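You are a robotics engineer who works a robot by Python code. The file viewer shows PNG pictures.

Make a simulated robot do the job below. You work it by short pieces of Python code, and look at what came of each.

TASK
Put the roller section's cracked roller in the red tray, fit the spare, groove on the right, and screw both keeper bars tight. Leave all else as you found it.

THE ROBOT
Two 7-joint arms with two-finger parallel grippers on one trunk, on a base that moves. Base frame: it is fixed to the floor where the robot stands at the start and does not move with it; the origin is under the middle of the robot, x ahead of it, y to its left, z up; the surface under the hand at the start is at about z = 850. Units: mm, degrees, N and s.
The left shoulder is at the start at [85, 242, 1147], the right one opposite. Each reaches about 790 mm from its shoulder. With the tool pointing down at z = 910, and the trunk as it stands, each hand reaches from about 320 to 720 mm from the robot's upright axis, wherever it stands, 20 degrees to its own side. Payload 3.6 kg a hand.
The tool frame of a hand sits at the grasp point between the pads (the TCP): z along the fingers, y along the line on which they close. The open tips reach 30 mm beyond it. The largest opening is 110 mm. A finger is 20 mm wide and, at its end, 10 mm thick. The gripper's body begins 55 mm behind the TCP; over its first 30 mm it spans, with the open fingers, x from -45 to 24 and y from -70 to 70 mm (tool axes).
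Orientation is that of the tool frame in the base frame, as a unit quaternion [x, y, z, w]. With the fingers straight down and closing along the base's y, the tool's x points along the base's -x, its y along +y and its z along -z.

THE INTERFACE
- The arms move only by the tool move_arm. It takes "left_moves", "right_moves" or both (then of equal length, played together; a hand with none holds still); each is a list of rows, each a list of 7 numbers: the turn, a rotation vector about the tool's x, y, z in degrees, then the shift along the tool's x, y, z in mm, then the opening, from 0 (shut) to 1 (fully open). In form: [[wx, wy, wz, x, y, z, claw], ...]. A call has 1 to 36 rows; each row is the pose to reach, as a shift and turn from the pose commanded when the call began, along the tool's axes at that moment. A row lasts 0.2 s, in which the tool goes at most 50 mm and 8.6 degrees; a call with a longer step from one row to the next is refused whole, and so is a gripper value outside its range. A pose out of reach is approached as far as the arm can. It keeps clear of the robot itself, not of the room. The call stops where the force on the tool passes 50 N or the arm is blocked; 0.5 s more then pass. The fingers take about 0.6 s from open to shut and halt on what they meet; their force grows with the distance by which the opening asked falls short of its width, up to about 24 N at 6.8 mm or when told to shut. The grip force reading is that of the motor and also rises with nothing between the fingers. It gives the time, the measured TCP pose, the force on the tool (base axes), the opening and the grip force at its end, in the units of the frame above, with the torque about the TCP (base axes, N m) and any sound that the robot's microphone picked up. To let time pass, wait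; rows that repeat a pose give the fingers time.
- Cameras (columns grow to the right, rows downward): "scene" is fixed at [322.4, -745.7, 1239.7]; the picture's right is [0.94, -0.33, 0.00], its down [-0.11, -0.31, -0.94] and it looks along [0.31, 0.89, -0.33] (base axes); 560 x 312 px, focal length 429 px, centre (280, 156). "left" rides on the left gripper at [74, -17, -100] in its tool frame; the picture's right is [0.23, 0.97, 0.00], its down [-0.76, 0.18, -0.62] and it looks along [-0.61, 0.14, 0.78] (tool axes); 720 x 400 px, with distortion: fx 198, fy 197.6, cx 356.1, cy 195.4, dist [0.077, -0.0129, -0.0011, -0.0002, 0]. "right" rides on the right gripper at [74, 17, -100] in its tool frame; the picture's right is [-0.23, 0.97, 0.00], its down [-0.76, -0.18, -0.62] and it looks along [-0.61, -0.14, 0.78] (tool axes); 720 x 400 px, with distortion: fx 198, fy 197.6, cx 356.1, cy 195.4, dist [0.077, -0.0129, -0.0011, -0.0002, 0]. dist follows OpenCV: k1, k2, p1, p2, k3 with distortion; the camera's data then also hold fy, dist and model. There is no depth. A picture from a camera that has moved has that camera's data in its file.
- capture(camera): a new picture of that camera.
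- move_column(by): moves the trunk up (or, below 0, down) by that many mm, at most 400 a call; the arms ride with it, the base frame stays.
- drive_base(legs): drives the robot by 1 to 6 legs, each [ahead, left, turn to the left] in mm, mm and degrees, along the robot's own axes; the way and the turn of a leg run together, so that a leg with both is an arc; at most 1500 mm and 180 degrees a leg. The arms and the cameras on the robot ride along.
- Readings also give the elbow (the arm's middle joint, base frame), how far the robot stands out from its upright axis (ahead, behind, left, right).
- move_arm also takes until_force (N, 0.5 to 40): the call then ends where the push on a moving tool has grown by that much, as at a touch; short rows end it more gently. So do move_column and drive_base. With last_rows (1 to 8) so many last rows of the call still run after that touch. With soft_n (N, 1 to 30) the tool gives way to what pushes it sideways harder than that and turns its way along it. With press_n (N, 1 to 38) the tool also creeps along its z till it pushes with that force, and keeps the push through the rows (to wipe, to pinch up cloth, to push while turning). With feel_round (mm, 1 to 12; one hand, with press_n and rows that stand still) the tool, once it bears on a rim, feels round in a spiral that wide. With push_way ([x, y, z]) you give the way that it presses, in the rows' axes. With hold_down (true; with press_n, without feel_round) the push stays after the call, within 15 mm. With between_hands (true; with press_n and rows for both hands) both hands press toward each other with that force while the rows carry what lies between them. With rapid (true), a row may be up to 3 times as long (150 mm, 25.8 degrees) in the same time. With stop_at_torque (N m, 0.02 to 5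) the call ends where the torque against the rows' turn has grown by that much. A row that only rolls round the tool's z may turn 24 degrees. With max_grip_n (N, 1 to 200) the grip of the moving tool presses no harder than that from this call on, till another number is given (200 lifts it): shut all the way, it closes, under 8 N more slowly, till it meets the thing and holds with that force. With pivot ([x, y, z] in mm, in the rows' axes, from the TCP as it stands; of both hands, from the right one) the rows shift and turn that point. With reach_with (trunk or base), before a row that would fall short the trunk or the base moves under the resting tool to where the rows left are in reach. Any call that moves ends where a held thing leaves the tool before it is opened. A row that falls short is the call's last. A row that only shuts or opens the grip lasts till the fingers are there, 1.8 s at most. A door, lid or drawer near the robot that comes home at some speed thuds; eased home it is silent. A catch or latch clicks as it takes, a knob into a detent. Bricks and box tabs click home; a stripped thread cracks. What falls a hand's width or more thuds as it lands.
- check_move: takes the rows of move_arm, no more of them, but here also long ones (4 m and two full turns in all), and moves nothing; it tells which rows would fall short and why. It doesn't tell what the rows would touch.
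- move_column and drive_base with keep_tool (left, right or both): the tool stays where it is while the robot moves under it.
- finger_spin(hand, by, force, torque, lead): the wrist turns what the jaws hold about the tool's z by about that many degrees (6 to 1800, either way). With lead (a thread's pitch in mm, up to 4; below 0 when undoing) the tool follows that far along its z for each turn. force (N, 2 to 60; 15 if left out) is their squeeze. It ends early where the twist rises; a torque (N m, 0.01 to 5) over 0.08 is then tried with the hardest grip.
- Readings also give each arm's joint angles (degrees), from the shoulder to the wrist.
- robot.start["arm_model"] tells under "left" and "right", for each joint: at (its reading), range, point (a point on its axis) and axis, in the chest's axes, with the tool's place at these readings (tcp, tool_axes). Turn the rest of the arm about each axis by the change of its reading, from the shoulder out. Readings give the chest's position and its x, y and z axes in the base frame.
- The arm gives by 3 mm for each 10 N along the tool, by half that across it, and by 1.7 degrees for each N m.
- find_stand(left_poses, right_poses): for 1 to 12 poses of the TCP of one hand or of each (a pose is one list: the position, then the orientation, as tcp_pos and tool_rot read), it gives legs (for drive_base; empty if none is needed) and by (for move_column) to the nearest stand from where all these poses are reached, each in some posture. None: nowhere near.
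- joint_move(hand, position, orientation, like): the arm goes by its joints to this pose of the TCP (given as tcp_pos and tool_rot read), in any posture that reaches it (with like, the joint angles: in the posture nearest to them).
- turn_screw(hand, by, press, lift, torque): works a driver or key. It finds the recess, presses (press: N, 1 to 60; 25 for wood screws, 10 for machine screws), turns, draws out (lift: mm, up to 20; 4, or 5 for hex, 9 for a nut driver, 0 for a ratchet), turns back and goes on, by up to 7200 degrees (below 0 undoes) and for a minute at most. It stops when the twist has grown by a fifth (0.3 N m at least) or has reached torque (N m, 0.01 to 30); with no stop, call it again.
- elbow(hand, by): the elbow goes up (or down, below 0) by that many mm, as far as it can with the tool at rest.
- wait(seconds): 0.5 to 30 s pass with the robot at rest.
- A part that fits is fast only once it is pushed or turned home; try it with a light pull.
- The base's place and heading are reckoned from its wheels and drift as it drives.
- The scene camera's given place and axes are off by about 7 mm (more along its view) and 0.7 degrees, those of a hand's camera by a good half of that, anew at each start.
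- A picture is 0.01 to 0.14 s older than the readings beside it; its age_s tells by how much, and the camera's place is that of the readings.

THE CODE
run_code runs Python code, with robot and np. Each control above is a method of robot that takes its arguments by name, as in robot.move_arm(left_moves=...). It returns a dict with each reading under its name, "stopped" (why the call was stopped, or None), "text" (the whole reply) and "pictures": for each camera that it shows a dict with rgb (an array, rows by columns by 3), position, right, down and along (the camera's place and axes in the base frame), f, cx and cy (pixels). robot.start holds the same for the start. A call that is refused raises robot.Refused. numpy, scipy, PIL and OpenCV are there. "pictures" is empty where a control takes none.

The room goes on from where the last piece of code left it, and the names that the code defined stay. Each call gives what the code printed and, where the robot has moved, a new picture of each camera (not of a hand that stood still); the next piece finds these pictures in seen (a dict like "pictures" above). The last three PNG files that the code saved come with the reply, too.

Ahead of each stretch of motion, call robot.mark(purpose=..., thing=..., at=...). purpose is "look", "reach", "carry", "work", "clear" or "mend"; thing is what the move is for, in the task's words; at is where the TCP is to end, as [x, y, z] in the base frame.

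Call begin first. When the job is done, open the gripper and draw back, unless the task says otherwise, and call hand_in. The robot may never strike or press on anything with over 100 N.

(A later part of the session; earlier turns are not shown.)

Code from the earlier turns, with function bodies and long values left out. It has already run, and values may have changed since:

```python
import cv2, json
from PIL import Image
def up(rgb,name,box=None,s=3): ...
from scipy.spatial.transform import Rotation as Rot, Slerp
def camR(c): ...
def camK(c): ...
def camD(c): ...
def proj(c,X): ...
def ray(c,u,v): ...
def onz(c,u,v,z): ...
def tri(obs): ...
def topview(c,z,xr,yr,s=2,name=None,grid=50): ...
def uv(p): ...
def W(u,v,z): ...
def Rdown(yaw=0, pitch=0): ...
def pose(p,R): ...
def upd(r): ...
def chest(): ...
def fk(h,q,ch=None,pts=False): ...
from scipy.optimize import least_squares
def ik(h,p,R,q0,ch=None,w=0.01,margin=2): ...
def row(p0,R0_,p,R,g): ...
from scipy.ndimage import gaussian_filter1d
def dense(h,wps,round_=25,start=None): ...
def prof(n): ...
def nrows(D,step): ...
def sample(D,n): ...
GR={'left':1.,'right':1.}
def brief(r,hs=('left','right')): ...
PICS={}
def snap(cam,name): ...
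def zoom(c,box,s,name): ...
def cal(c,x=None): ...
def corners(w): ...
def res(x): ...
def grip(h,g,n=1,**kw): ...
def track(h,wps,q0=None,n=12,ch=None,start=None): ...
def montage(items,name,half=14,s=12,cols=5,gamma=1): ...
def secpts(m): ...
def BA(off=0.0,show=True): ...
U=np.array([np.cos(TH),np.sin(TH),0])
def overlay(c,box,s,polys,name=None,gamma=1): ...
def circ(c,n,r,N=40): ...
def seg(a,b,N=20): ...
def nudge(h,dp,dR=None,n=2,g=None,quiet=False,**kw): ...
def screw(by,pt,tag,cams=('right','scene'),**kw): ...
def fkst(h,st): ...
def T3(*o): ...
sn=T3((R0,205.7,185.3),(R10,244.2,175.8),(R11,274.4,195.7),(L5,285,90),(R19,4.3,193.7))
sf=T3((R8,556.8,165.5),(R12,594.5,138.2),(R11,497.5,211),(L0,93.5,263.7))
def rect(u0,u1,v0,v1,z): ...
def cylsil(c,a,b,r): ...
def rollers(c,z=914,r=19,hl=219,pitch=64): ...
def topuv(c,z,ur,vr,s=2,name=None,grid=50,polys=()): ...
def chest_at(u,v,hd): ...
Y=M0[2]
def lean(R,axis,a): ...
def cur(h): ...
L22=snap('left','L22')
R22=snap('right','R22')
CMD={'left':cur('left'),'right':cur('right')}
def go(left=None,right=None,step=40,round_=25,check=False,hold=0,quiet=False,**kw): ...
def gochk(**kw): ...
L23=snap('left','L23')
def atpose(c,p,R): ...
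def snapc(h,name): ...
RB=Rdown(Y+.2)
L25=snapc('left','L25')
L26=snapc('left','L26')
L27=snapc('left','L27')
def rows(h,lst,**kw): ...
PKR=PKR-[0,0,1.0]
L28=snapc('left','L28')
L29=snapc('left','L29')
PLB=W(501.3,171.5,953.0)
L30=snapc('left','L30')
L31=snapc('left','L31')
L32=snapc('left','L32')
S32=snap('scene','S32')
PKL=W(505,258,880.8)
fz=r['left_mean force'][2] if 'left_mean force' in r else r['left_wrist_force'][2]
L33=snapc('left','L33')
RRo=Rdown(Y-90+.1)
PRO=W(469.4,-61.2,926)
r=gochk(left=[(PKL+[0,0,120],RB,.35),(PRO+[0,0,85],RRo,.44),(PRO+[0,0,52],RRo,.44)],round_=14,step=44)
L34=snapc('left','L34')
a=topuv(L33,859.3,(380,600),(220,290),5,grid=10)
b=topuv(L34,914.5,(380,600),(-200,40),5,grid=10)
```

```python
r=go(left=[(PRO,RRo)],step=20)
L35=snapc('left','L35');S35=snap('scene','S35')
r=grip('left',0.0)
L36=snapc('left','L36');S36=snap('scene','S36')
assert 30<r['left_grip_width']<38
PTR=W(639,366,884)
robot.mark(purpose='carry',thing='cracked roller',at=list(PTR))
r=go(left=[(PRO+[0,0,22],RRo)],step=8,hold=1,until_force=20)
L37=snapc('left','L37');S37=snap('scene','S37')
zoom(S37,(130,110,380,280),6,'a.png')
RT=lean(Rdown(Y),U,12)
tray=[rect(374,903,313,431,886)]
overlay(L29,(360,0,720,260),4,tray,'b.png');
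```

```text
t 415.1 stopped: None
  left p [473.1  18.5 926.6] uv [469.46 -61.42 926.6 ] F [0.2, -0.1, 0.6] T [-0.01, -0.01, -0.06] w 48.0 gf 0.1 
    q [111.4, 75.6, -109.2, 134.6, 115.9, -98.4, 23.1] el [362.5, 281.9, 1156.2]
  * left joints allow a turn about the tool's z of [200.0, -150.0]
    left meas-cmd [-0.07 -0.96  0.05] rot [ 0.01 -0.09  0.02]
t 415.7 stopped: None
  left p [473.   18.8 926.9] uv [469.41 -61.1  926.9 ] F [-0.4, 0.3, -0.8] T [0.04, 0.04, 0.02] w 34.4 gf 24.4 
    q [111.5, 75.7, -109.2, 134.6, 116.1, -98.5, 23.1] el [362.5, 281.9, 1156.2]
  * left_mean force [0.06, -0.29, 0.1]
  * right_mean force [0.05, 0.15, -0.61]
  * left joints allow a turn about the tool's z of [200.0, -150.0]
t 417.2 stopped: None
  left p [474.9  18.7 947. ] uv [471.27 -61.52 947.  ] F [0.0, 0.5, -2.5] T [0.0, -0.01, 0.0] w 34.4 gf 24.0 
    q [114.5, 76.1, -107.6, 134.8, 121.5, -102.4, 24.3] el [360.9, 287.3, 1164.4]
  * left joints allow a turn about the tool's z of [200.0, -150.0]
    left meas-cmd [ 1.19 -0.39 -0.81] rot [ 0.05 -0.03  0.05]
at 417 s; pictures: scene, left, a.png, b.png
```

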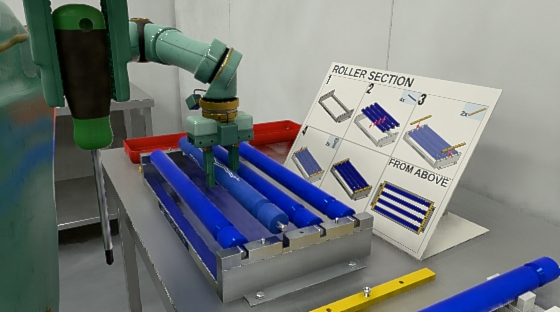

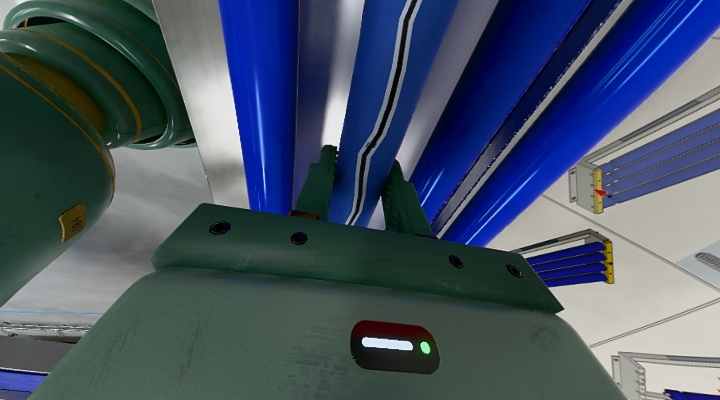

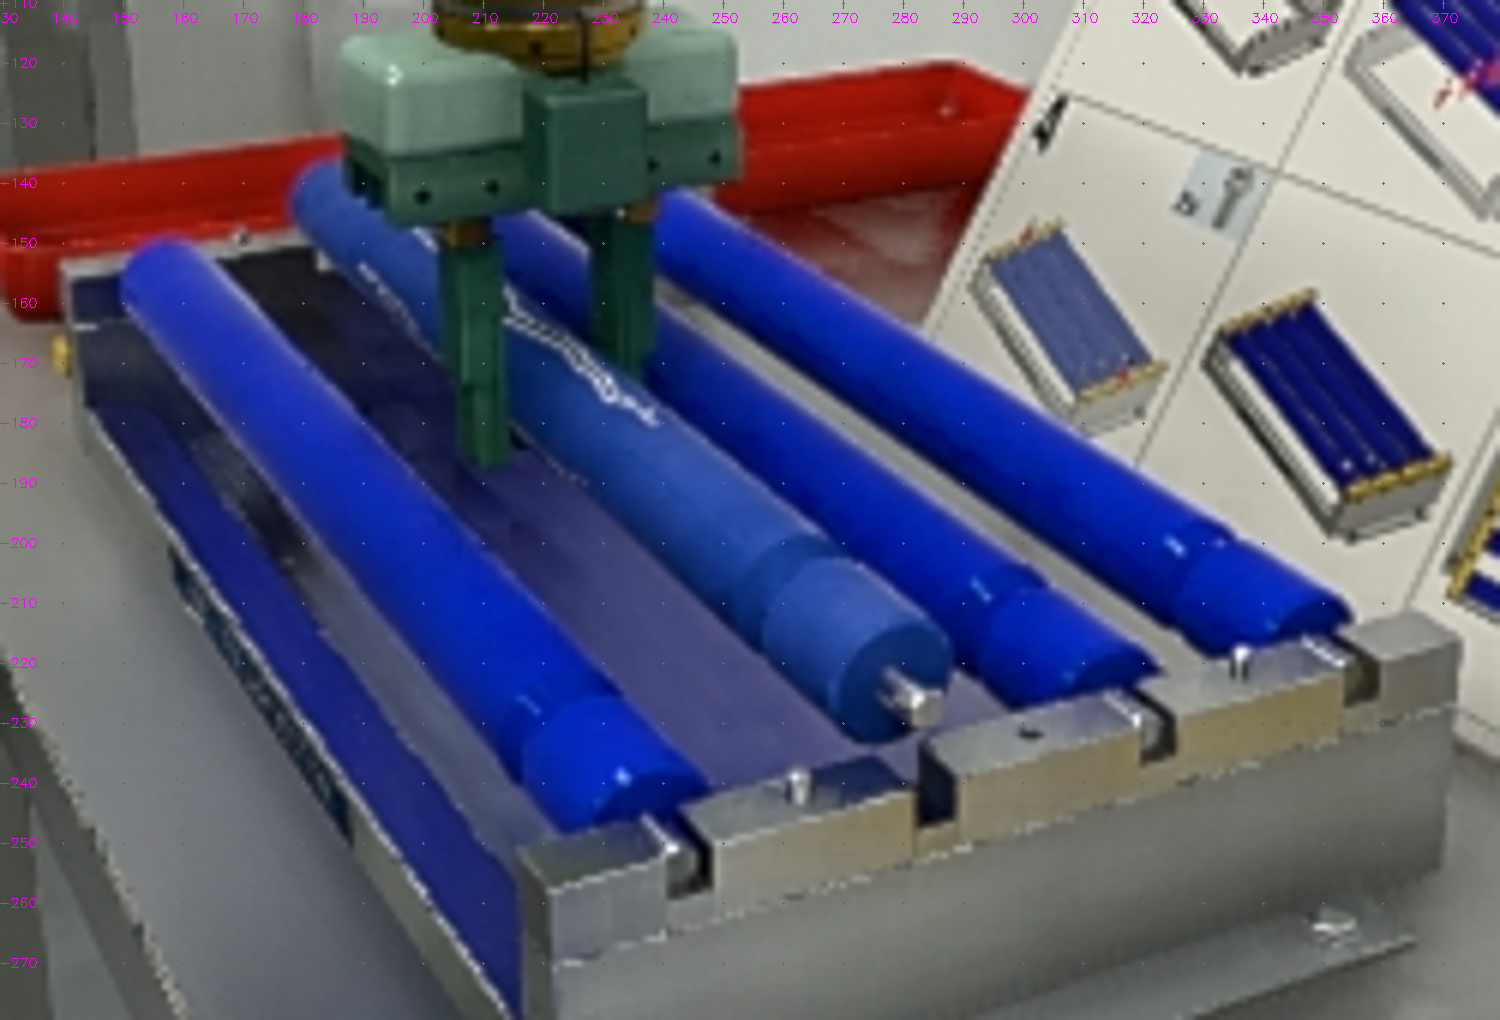

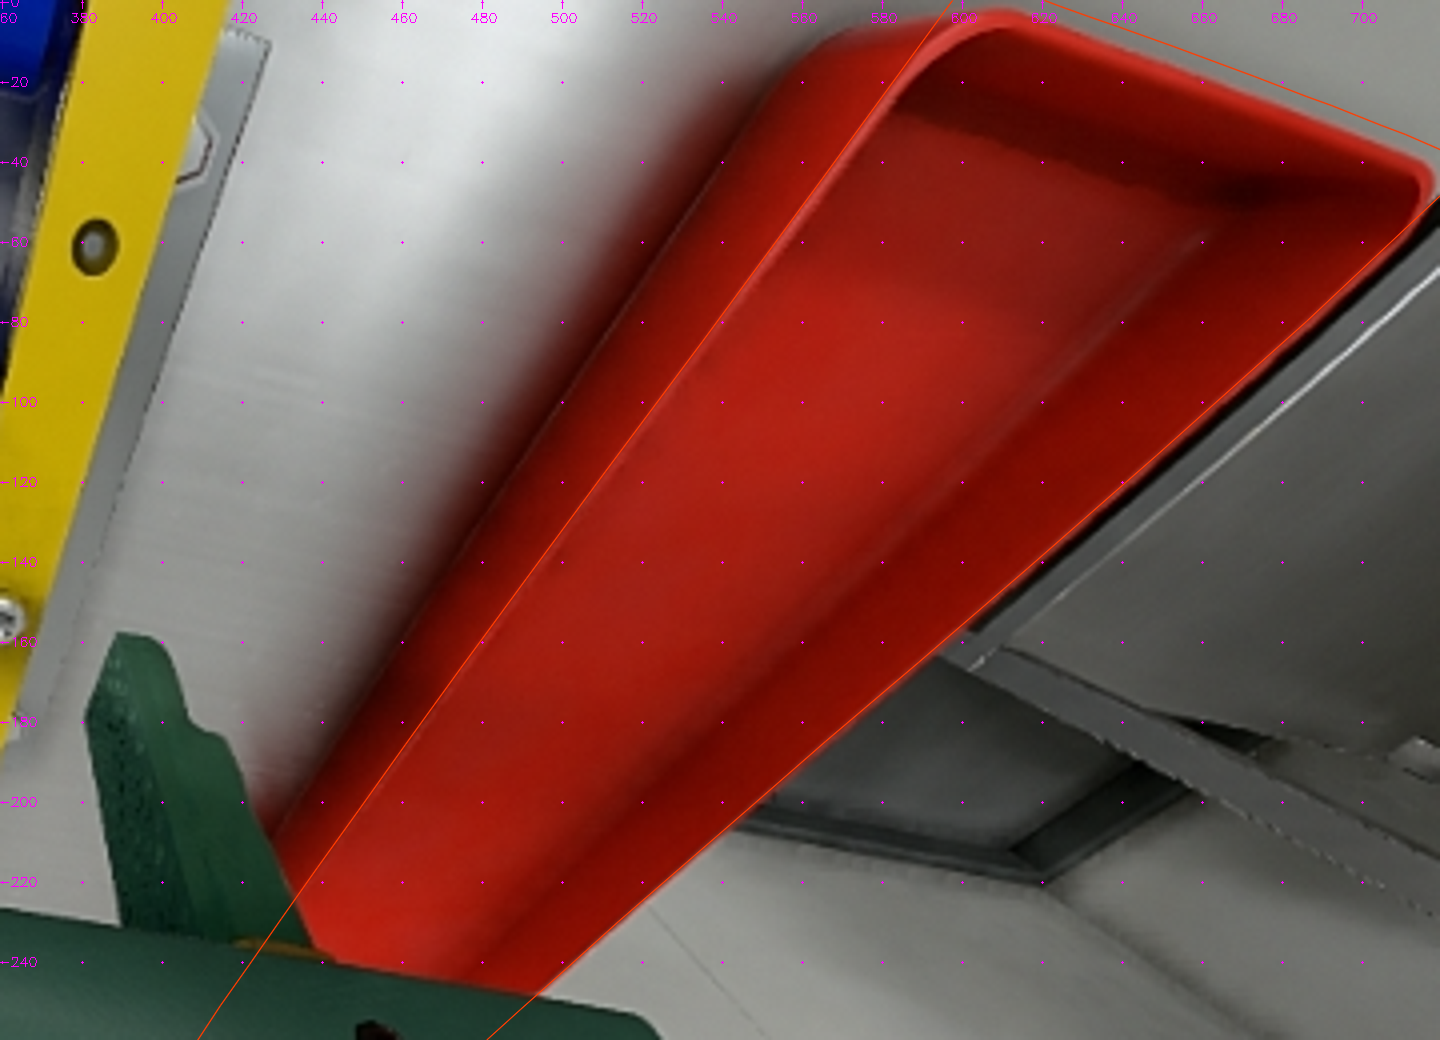

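```python
RT=lean(Rdown(Y),U,10)
AX=W(640,372,871)   # roller axis when lying in the tray
PTR=AX-RT.apply([0,0,11.5])
wl=[(PRO+[0,0,62],RRo),(W(490,220,990),Rdown(Y-70)),(PTR+[0,0,95],RT),(PTR+[0,0,42],RT)]
D=dense('left',wl,18,start=CMD['left'])
for p,R,g in sample(D,16): print(uv(p+R.apply([237,0,11.5])).round(0),uv(p+R.apply([-237,0,11.5])).round(0))
go(left=wl+[(PTR,RT)],check=True,round_=18,step=34)
robot.mark(purpose='carry',thing='cracked roller',at=list(PTR))
r=gochk(left=wl,round_=18,step=34)
L38=snapc('left','L38');S38=snap('scene','S38')
p,R=CMD['left']
overlay(S38,(110,80,320,180),8,[[p+R.apply([237,0,11.5])],[p+R.apply([-237,0,11.5])]],'a.png');
```

```text
[469. 177. 952.] [ 470. -297.  952.]
[465. 192. 974.] [ 476. -282.  974.]
[454. 245. 977.] [ 495. -227.  977.]
[441. 299. 977.] [ 516. -169.  977.]
[429. 352. 978.] [ 536. -110.  978.]
[418. 404. 978.] [556. -49. 978.]
[405. 443. 979.] [588.   5. 977.]
[390. 447. 980.] [645.  48. 972.]
[378. 443. 980.] [700.  95. 969.]
[372. 434. 979.] [750. 149. 966.]
[371. 421. 977.] [794. 206. 965.]
[377. 404. 974.] [831. 267. 964.]
[390. 385. 969.] [861. 330. 965.]
[402. 373. 952.] [876. 369. 951.]
[403. 372. 924.] [877. 372. 924.]
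[403. 372. 913.] [877. 372. 913.]
27 rows: every row is in reach
25 rows: every row is in reach
t 423.2 stopped: None
  left p [568.2 471.7 925.6] uv [639.5 369.3 925.6] F [-0.2, -0.3, -3.4] T [0.01, -0.01, 0.02] w 34.4 gf 24.0 
    q [112.6, 85.0, -112.6, 49.9, 117.1, -96.9, 19.0] el [317.2, 307.4, 1146.5]
  * left joints allow a turn about the tool's z of [190.0, -150.0]
    left meas-cmd [-1.04 -0.87  2.12] rot [ 0.02  0.1  -0.12]
at 423 s; pictures: scene, left, a.png
```

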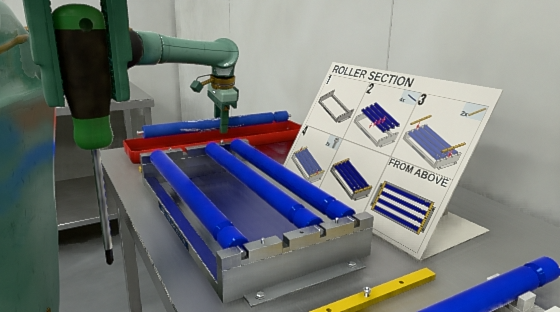

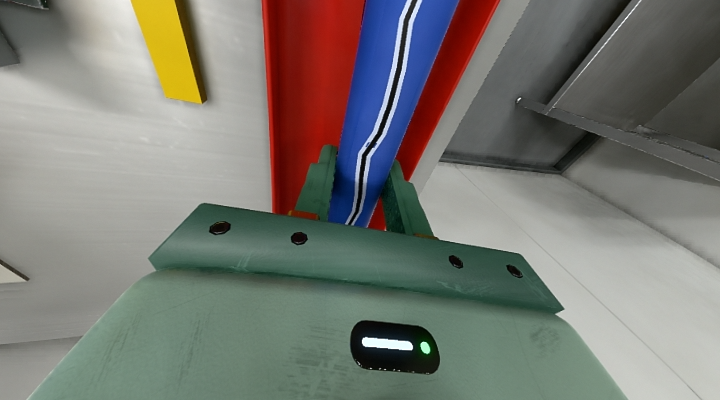

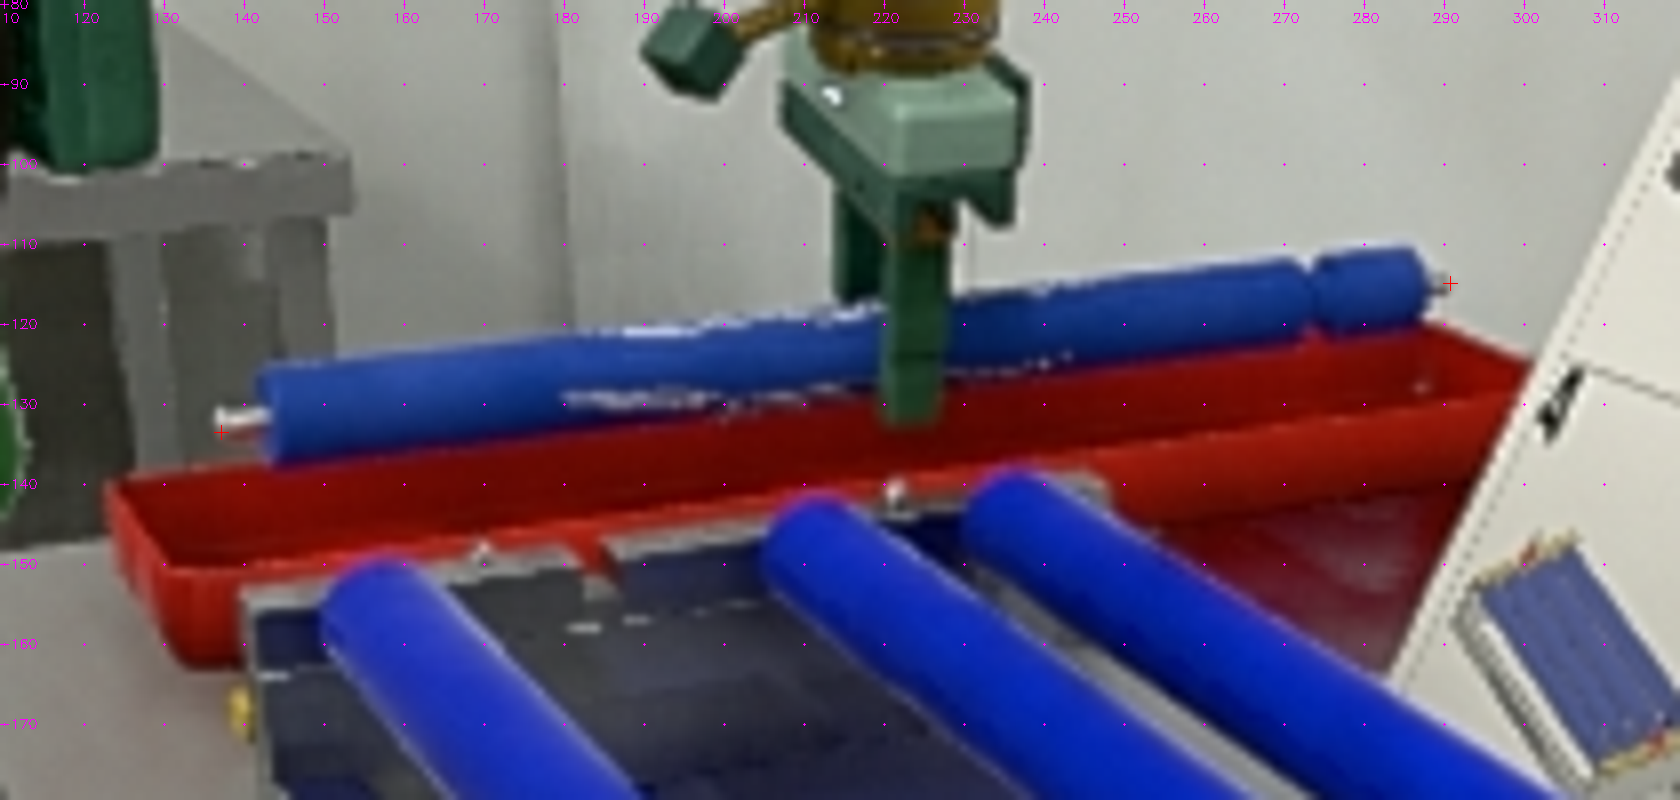

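```python
RT=lean(Rdown(Y),U,2);PTR=W(640,371,871)-RT.apply([0,0,11.5])
r=gochk(left=[(PTR+[0,0,8],RT),(PTR,RT)],step=12,round_=3,hold=1,until_force=5)
L39=snapc('left','L39')
```

```text
7 rows: every row is in reach
t 425.4 stopped: None
  left p [570.9 473.5 885.6] uv [642.47 370.62 885.6 ] F [-0.3, 0.7, -1.5] T [-0.04, -0.01, 0.02] w 34.4 gf 24.3 
    q [103.7, 78.3, -121.2, 34.4, 138.2, -88.3, 3.3] el [349.5, 292.3, 1139.1]
  * left joints allow a turn about the tool's z of [170.0, -170.0]
    left meas-cmd [1.84 0.12 3.08] rot [-0.01 -0.27  0.22]
at 425 s; pictures: scene, left
```

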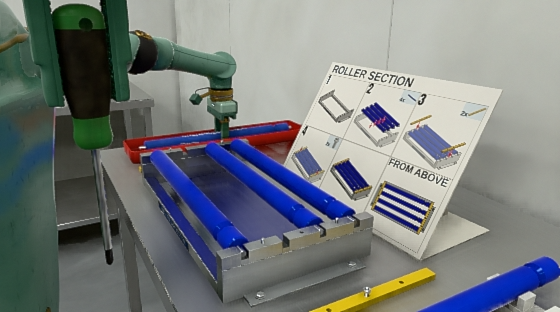

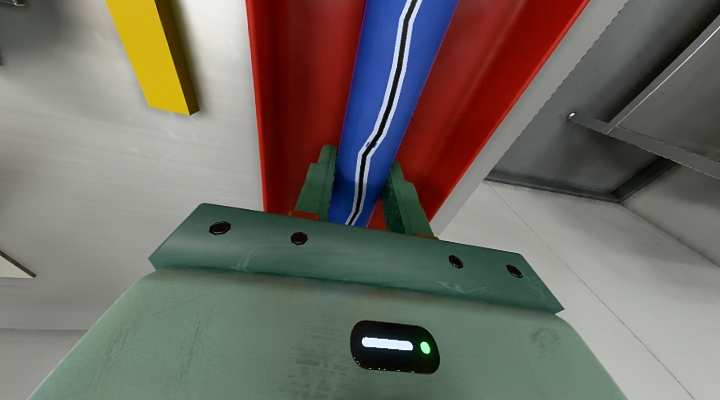

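```python
robot.mark(purpose='clear',thing='cracked roller',at=list(PTR+[0,0,110]))
r=rows('left',[(PTR-[0,0,1.2],RT,0.),(PTR-[0,0,1.2],RT,.44)])
L40=snapc('left','L40')
it=[('L22 near',L22,(320,14)),('L22 far',L22,(614,56)),('R22 near',R22,(433,110)),('L22 plate',L22,(586,18)),('R22 plate',R22,(458,150)),('R22 plate far',R22,(680,42))]
montage(it,'a.png',half=18,s=14,cols=3)
print([proj(cal(c),[sn+W(3,3,0),sf+W(3,3,0)]) for c in (L22,R22)])
```

```text
t 426.1 stopped: None
  left p [569.3 472.9 884.9] uv [640.79 370.3  884.9 ] F [0.8, -0.4, 5.3] T [-0.24, -0.03, -0.03] w 48.3 gf 0.3 
    q [103.3, 78.2, -121.0, 34.0, 138.8, -88.4, 2.9] el [349.0, 288.5, 1137.6]
  * left joints allow a turn about the tool's z of [170.0, -170.0]
[array([[312.66,   9.46],
       [617.73,  57.37]]), array([[424.91, 110.84],
       [743.79,  48.88]])]
at 426 s; pictures: scene, left, a.png
```

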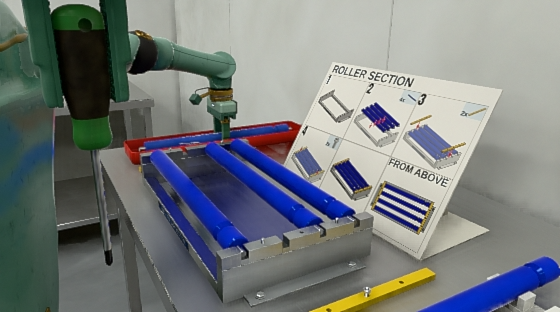

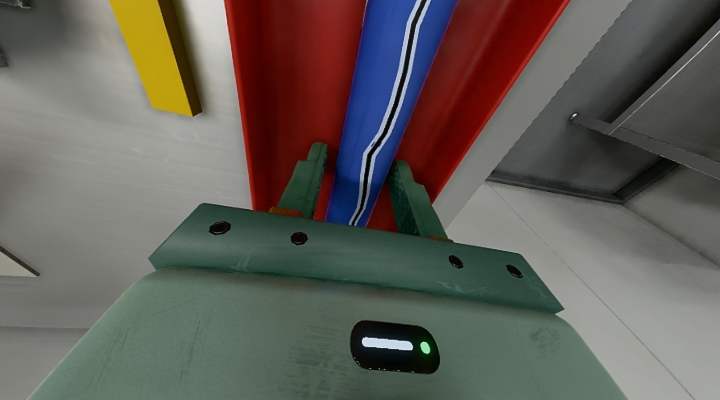

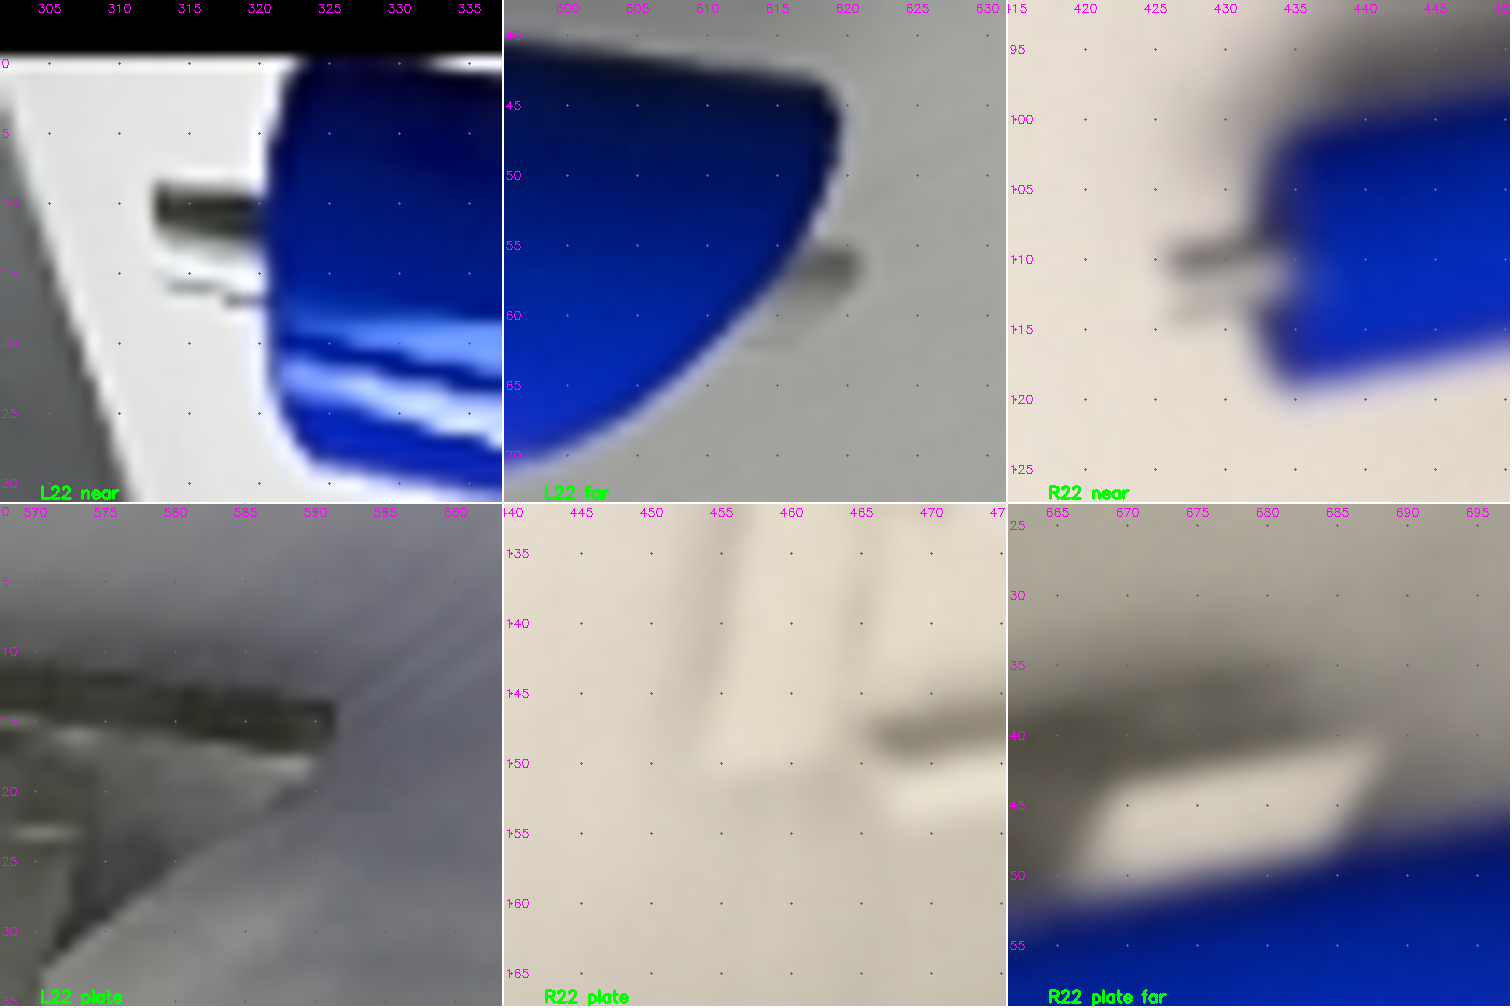

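```python
from scipy.ndimage import map_coordinates
def blueness(c):
    f=c['rgb'].astype(float);return (f[...,2]-f[...,0])/(f[...,2]+f[...,0]+10)
def edge_pts(c,line,inward,rng=5,img=None,thr=.25):
    B=blueness(c) if img is None else img;q=proj(cal(c),line);qi=proj(cal(c),inward);out=[]
    for i in range(1,len(q)-1):
        if not(rng+2<q[i,0]<B.shape[1]-rng-2 and rng+2<q[i,1]<B.shape[0]-rng-2) or min(q[i-1].min(),q[i+1].min())<-5e3: continue
        t=q[i+1]-q[i-1];t/=np.linalg.norm(t);n=np.array([-t[1],t[0]]);n*=np.sign(n@(qi[i]-q[i]))
        s_=np.arange(-rng,rng+.01,.2);P=q[i]+np.outer(s_,n);b=map_coordinates(B,[P[:,1],P[:,0]],order=1)
        if b[-5:].mean()-b[:5].mean()<thr: continue
        r_=map_coordinates(c['rgb'][...,0].astype(float)+c['rgb'][...,1],[P[:,1],P[:,0]],order=1)
        if r_[:5].mean()-r_[-5:].mean()<50: continue
        g=gaussian_filter1d(-r_,4,order=1);out.append(P[np.argmax(g)])
    return out
def raydist(c,pts,a,d):
    cc=cal(c);o=[]
    for u_,v_ in pts:
        r_=ray(cc,u_,v_);n=np.cross(r_,d);o.append(abs((cc['position']-a)@n)/np.linalg.norm(n))
    return np.array(o)
snB=T3((L22,312.5,12.3),(R22,426,111.7));print(uv(onz(cal(L22),618,58.5,snB[2])))
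a,b=W(380,-490,881),W(740,-491,881);E=[]
for c in (L22,L23,L25,L26,L27):
    pts=[]
    for l in cylsil(c,a,b,17.5)[:2]: pts+=edge_pts(c,l,seg(a,b,40),rng=7)
    E.append((c,pts));print(len(pts))
def res(x):
    A=W(585,x[0],x[1]);d=W(1,x[2],0);d/=np.linalg.norm(d)
    return np.concatenate([raydist(c,p,A,d)-x[3] for c,p in E])
s_=least_squares(res,[-490,881,0,17.5],loss='soft_l1',f_scale=.5);print(s_.x,np.degrees(s_.x[2]),np.std(s_.fun))
A=W(585,s_.x[0],s_.x[1]);d=W(1,s_.x[2],0)
for c,px in ((L22,(312.5,12.3)),(R22,(426,111.7)),(L22,(618,58.5))):
    ts=np.arange(-260,260,.1);q=proj(cal(c),A+np.outer(ts,d));i=np.argmin(np.linalg.norm(q-px,axis=1));print(585+ts[i],q[i]-px)
```

```text
[ 348.12 -488.12  884.99] [[0.2, 0.3], [-0.2, -0.1]]
[ 816.46 -484.09  884.99]
63
31
34
35
13
[-488.18  883.79    0.     16.42] 0.24799520345783901 0.6215494472505004
347.30000000000507 [-0.02 -0.02]
348.90000000000543 [0.06 0.2 ]
819.7000000001125 [-0.1   0.79]
at 426 s; pictures: none, as the robot has not moved
```

```python
RSP=lean(Rdown(Y+.1),U,-17);AXS=W(584,-488.5,882);zt=RSP.apply([0,0,1]);PSP=AXS-16*zt
p0_=CMD['left'][0]
wl=[(p0_+[0,0,115],RT,.45),(W(540,100,1020),Rdown(Y),.46),(W(540,-280,1015),lean(Rdown(Y),U,-8),.47),(PSP-110*zt,RSP,.48),(PSP-52*zt,RSP,.48)]
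go(left=wl+[(PSP,RSP)],check=True,round_=18,step=46)
robot.mark(purpose='reach',thing='spare roller',at=list(PSP))
r=gochk(left=wl,round_=18,step=46)
L41=snapc('left','L41');S41=snap('scene','S41');R41=snap('right','R41')
overlay(L41,(200,0,560,250),4.5,cylsil(L41,AXS-217*U,AXS+217*U,17.6),'a.png');
```

```text
26 rows: every row is in reach
25 rows: every row is in reach
t 431.7 stopped: None
  left p [ 654.9 -364.7  949.6] uv [ 584.15 -469.75  949.6 ] F [-0.4, 0.6, 0.2] T [0.01, -0.01, 0.0] w 51.3 gf 0.0 
    q [100.1, 3.3, -93.0, 51.9, 121.3, -84.7, 96.1] el [487.2, -66.9, 1145.4]
  * left joints allow a turn about the tool's z of [270.0, -90.0]
    left meas-cmd [-0.3  -1.39  2.79] rot [ 0.28 -0.04 -0.1 ]
at 432 s; pictures: scene, left, a.png
```

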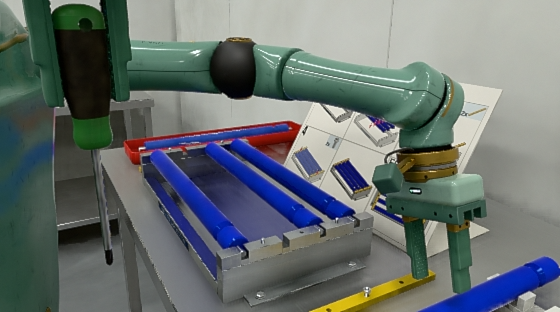

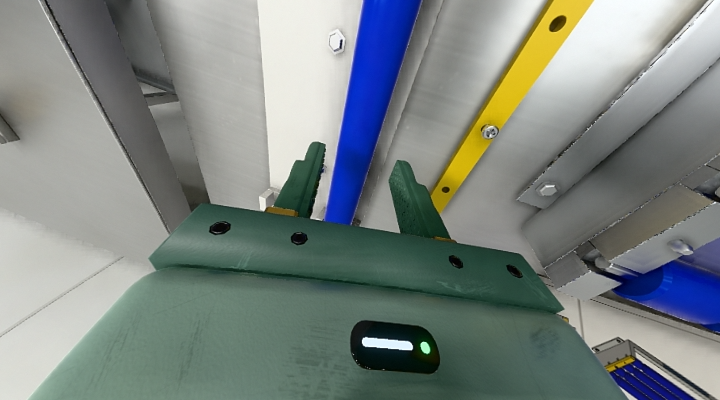

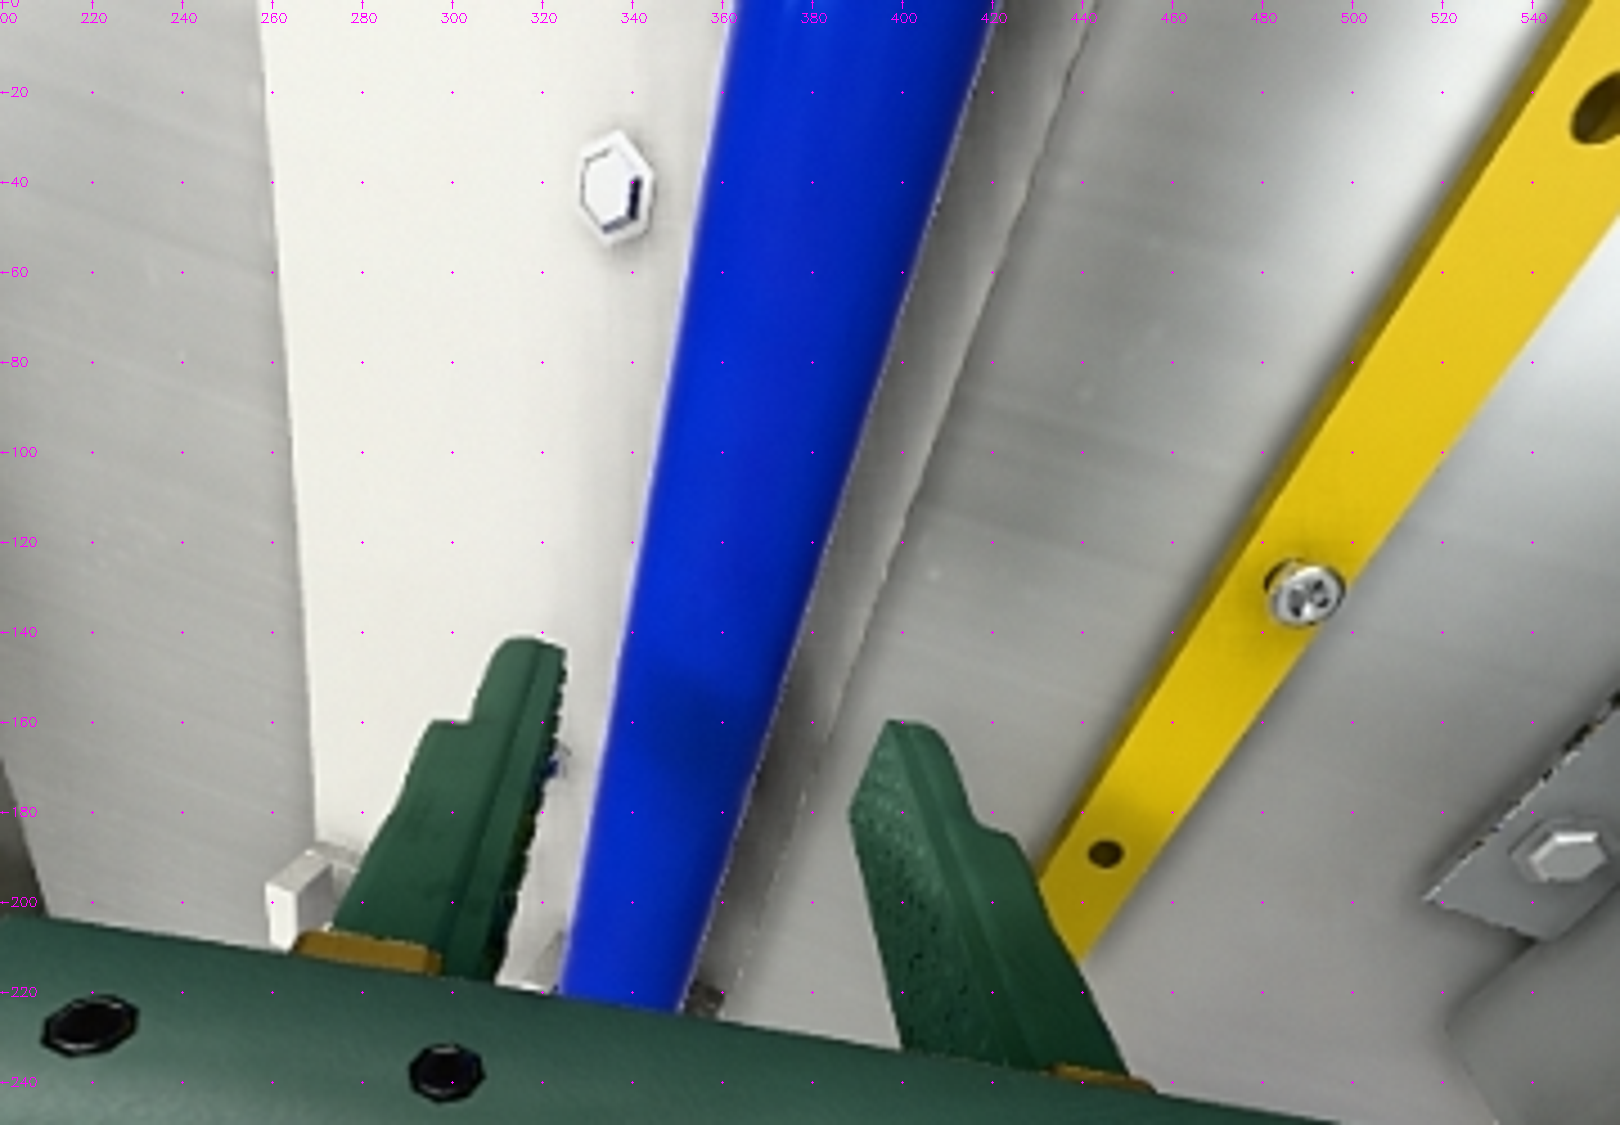

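```python
def overlay(c,box,s,polys,name=None,gamma=1):
    c2=dict(c)
    if gamma!=1: c2['rgb']=(255*(c['rgb']/255.)**gamma).astype(np.uint8)
    im=zoom(c2,box,s,None)
    for P in polys:
        q=(proj(cal(c),P)-box[:2]+.5)*s;n=len(q);q=q[np.abs(q).max(1)<8e3]
        if len(q)==0: continue
        if n==1: cv2.drawMarker(im,tuple(int(round(a)) for a in q[0]),(255,0,0),cv2.MARKER_CROSS,14,1)
        else: cv2.polylines(im,[np.round(q).astype(np.int32)],False,(255,60,0),1,cv2.LINE_AA)
    if name: Image.fromarray(im).save(name)
    return im
I3=Rot.identity()
def intool(c): return atpose(c,np.zeros(3),I3)
def edge_pts2(c,line,inward,rng=6):
    f=c['rgb'].astype(float);B=blueness(c);q=proj(cal(c),line);qi=proj(cal(c),inward);out=[]
    Yl=f@[.3,.59,.11]
    for i in range(1,len(q)-1):
        if not(rng+2<q[i,0]<B.shape[1]-rng-2 and 4<q[i,1]<B.shape[0]-rng-2) or min(q[i-1].min(),q[i+1].min())<-5e3: continue
        t=q[i+1]-q[i-1];t/=np.linalg.norm(t);n=np.array([-t[1],t[0]]);n*=np.sign(n@(qi[i]-q[i]))
        s_=np.arange(-rng,rng+.01,.1);P=q[i]+np.outer(s_,n)
        sm=lambda I:np.mean([map_coordinates(I,[P[:,1]+k*t[1],P[:,0]+k*t[0]],order=1) for k in (-2,-1,0,1,2)],0)
        b=sm(B);gr=sm(f[...,1]-f[...,2])
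        if b[-10:].mean()-b[:10].mean()<.2 or (sm(f[...,1]-f[...,0])[:25].max()>12 and gr[:25].max()>3) or gr[-10:].mean()>-5: continue
        g=np.abs(gaussian_filter1d(sm(Yl),7,order=1));k=np.argmax(g)
        if g[k]>.9: out.append(P[k])
    return out
def fit_roller(c,y0,z0,r=17.6,rng=6,free_r=False):
    t=intool(c);a,b=np.array([100,y0,z0]),np.array([-110,y0,z0]);pts=[]
    for l in cylsil(t,a,b,r)[:2]: pts+=edge_pts2(t,np.linspace(l[0],l[-1],70),seg(a,b,70),rng)
    def res(x):
        d=np.array([1,x[2],x[3]]);return raydist(t,pts,np.array([0,x[0],x[1]]),d/np.linalg.norm(d))-r
    s_=least_squares(res,[y0,z0,0,0],loss='soft_l1',f_scale=.2)
    print('y %.2f z %.2f yaw %.2f pitch %.2f  n %d rms %.2f'%(s_.x[0],s_.x[1],np.degrees(s_.x[2]),np.degrees(s_.x[3]),len(pts),np.std(s_.fun)));return s_.x
fit_roller(L34,0,63.5);fit_roller(L34,-64,63.5);fit_roller(L34,64,63.5);fit_roller(L35,0,11.5);fit_roller(L36,0,11.5);fit_roller(L36,-64,11.5);fit_roller(L37,0,11.5);fit_roller(L37,-64,33.5);fit_roller(L37,64,33.5)
print('spare');x=fit_roller(L41,0,68,rng=8)
```

```text
y 0.57 z 63.43 yaw -0.09 pitch -2.08  n 111 rms 0.13
y -65.44 z 68.91 yaw -0.13 pitch 0.13  n 87 rms 0.12
y 66.34 z 66.85 yaw -0.04 pitch -0.08  n 95 rms 0.10
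y 0.06 z 10.94 yaw -0.09 pitch -1.52  n 68 rms 0.31
y 0.59 z 11.62 yaw -0.17 pitch -1.66  n 41 rms 0.14
y -65.63 z 14.05 yaw 0.30 pitch -0.71  n 75 rms 0.24
y 0.60 z 11.80 yaw -0.17 pitch -0.63  n 51 rms 0.24
y -66.72 z 37.34 yaw 0.26 pitch -0.55  n 85 rms 0.15
y 61.77 z 28.85 yaw 0.49 pitch 0.92  n 66 rms 0.27
spare
y 0.70 z 81.18 yaw -0.35 pitch -2.23  n 127 rms 1.49
at 432 s; pictures: none, as the robot has not moved
```

```python
def toolview(c,z,xr=(-110,100),yr=(-40,40),s=5,grid=10):
    # top view in a frame with X=-tool x, Y=tool y, Z=-tool z
    t=cal(atpose(c,np.zeros(3),Rdown(0)));return topview(t,-z,(-xr[1],-xr[0]),yr,s,None,grid)
Image.fromarray(np.hstack([toolview(L41,68),toolview(L34,63.5),toolview(L36,11.5)])).save('a.png')
c=PICS['L41'];print(uv(onz(cal(c),445,189.3,859)),uv(onz(cal(L41),445,189.3,859)),uv(onz(cal(L41),558,23.5,859)))
overlay(R41,(400,0,720,160),5,cylsil(R41,AXS-217*U,AXS+217*U,17.6),'b.png');
```

```text
[ 614.36 -391.88  859.  ] [ 611.68 -392.25  859.  ] [ 484.44 -392.02  859.  ]
at 432 s; pictures: a.png, b.png
```

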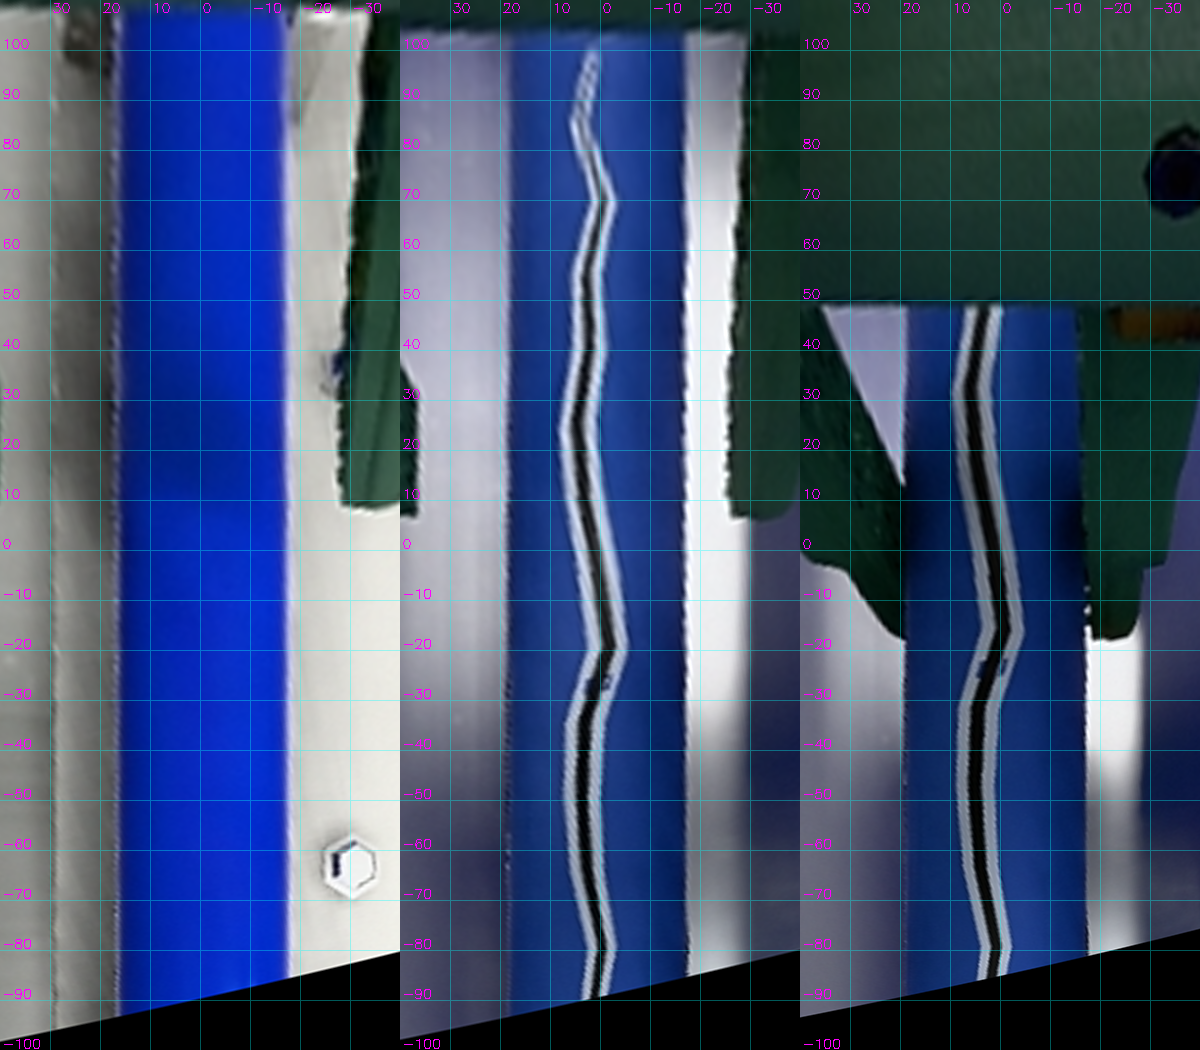

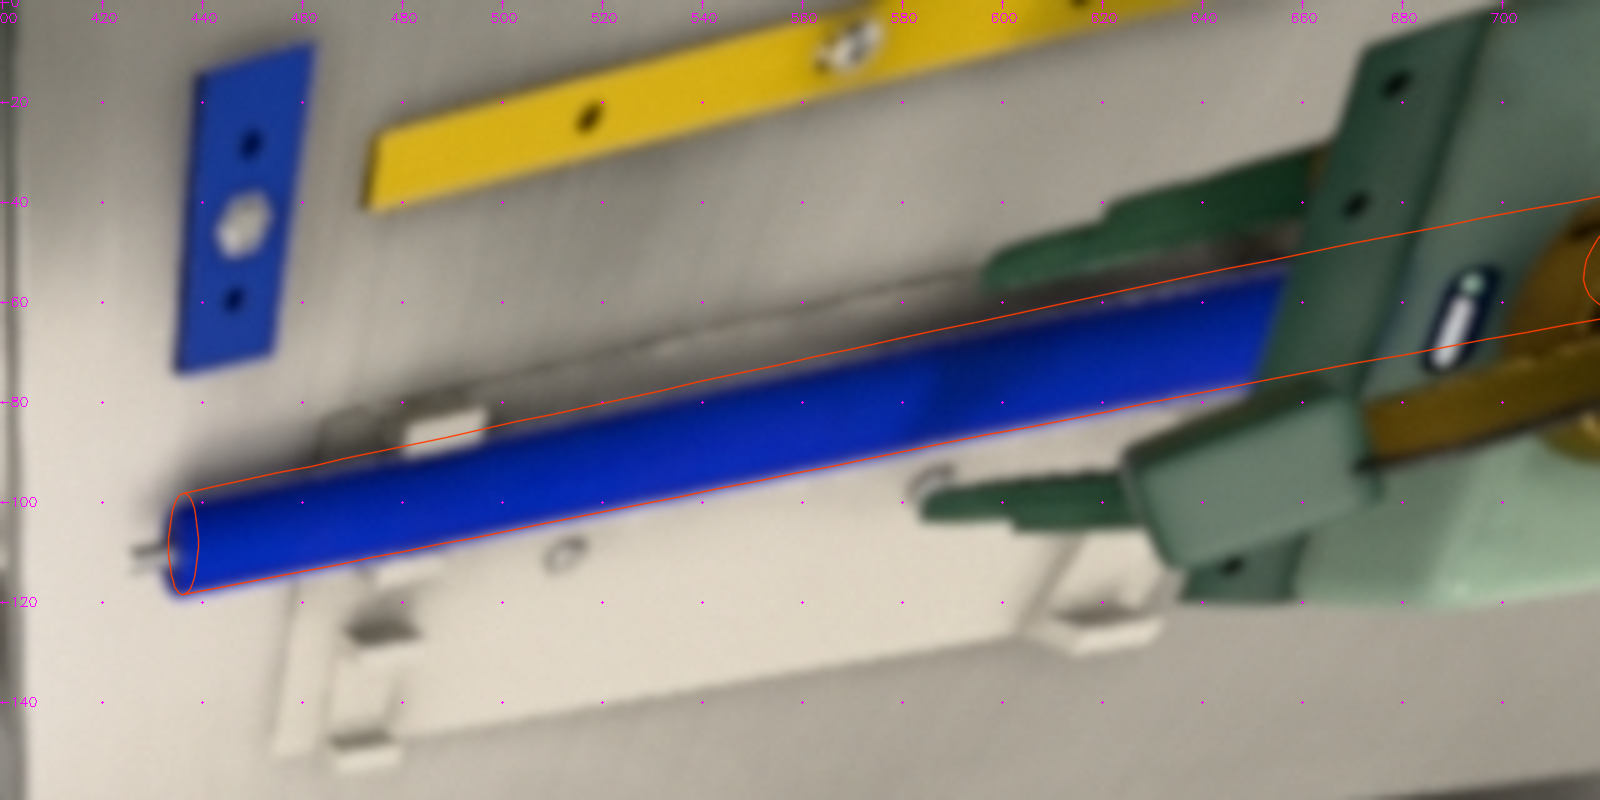

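```python
PSP=PSP+RSP.apply([0.8,-0.9,0.5])
r=go(left=[(PSP+[0,0,0],RSP,.44)],step=16,hold=0)
L42=snapc('left','L42')
assert abs(r['left_wrist_force'][2])<4
r=grip('left',0.0)
assert 30<r['left_grip_width']<38
L43=snapc('left','L43');S43=snap('scene','S43');R43=snap('right','R43')
Image.fromarray(np.hstack([toolview(L42,17),toolview(L43,17),toolview(L36,11.5)])).save('a.png')
```

```text
t 434.1 stopped: None
  left p [ 656.9 -379.8  896. ] uv [ 583.58 -484.97  896.  ] F [-0.5, 0.1, 0.1] T [0.0, -0.02, 0.02] w 48.6 gf 0.1 
    q [94.2, -1.9, -93.0, 43.0, 117.1, -80.3, 90.6] el [475.7, -96.2, 1112.6]
  * left joints allow a turn about the tool's z of [260.0, -100.0]
    left meas-cmd [-0.25 -0.52 -0.72] rot [ 0.17  0.11 -0.05]
t 434.9 stopped: None
  left p [ 657.1 -380.8  896.3] uv [ 583.61 -485.99  896.3 ] F [0.9, -0.9, 0.0] T [0.0, 0.02, 0.0] w 34.4 gf 24.0 
    q [94.2, -2.1, -93.0, 42.8, 117.1, -80.4, 90.6] el [479.1, -96.3, 1112.0]
  * left_mean force [0.29, -0.7, 0.01]
  * right_mean force [0.0, -0.04, -0.83]
  * left joints allow a turn about the tool's z of [260.0, -100.0]
at 435 s; pictures: scene, left, a.png
```

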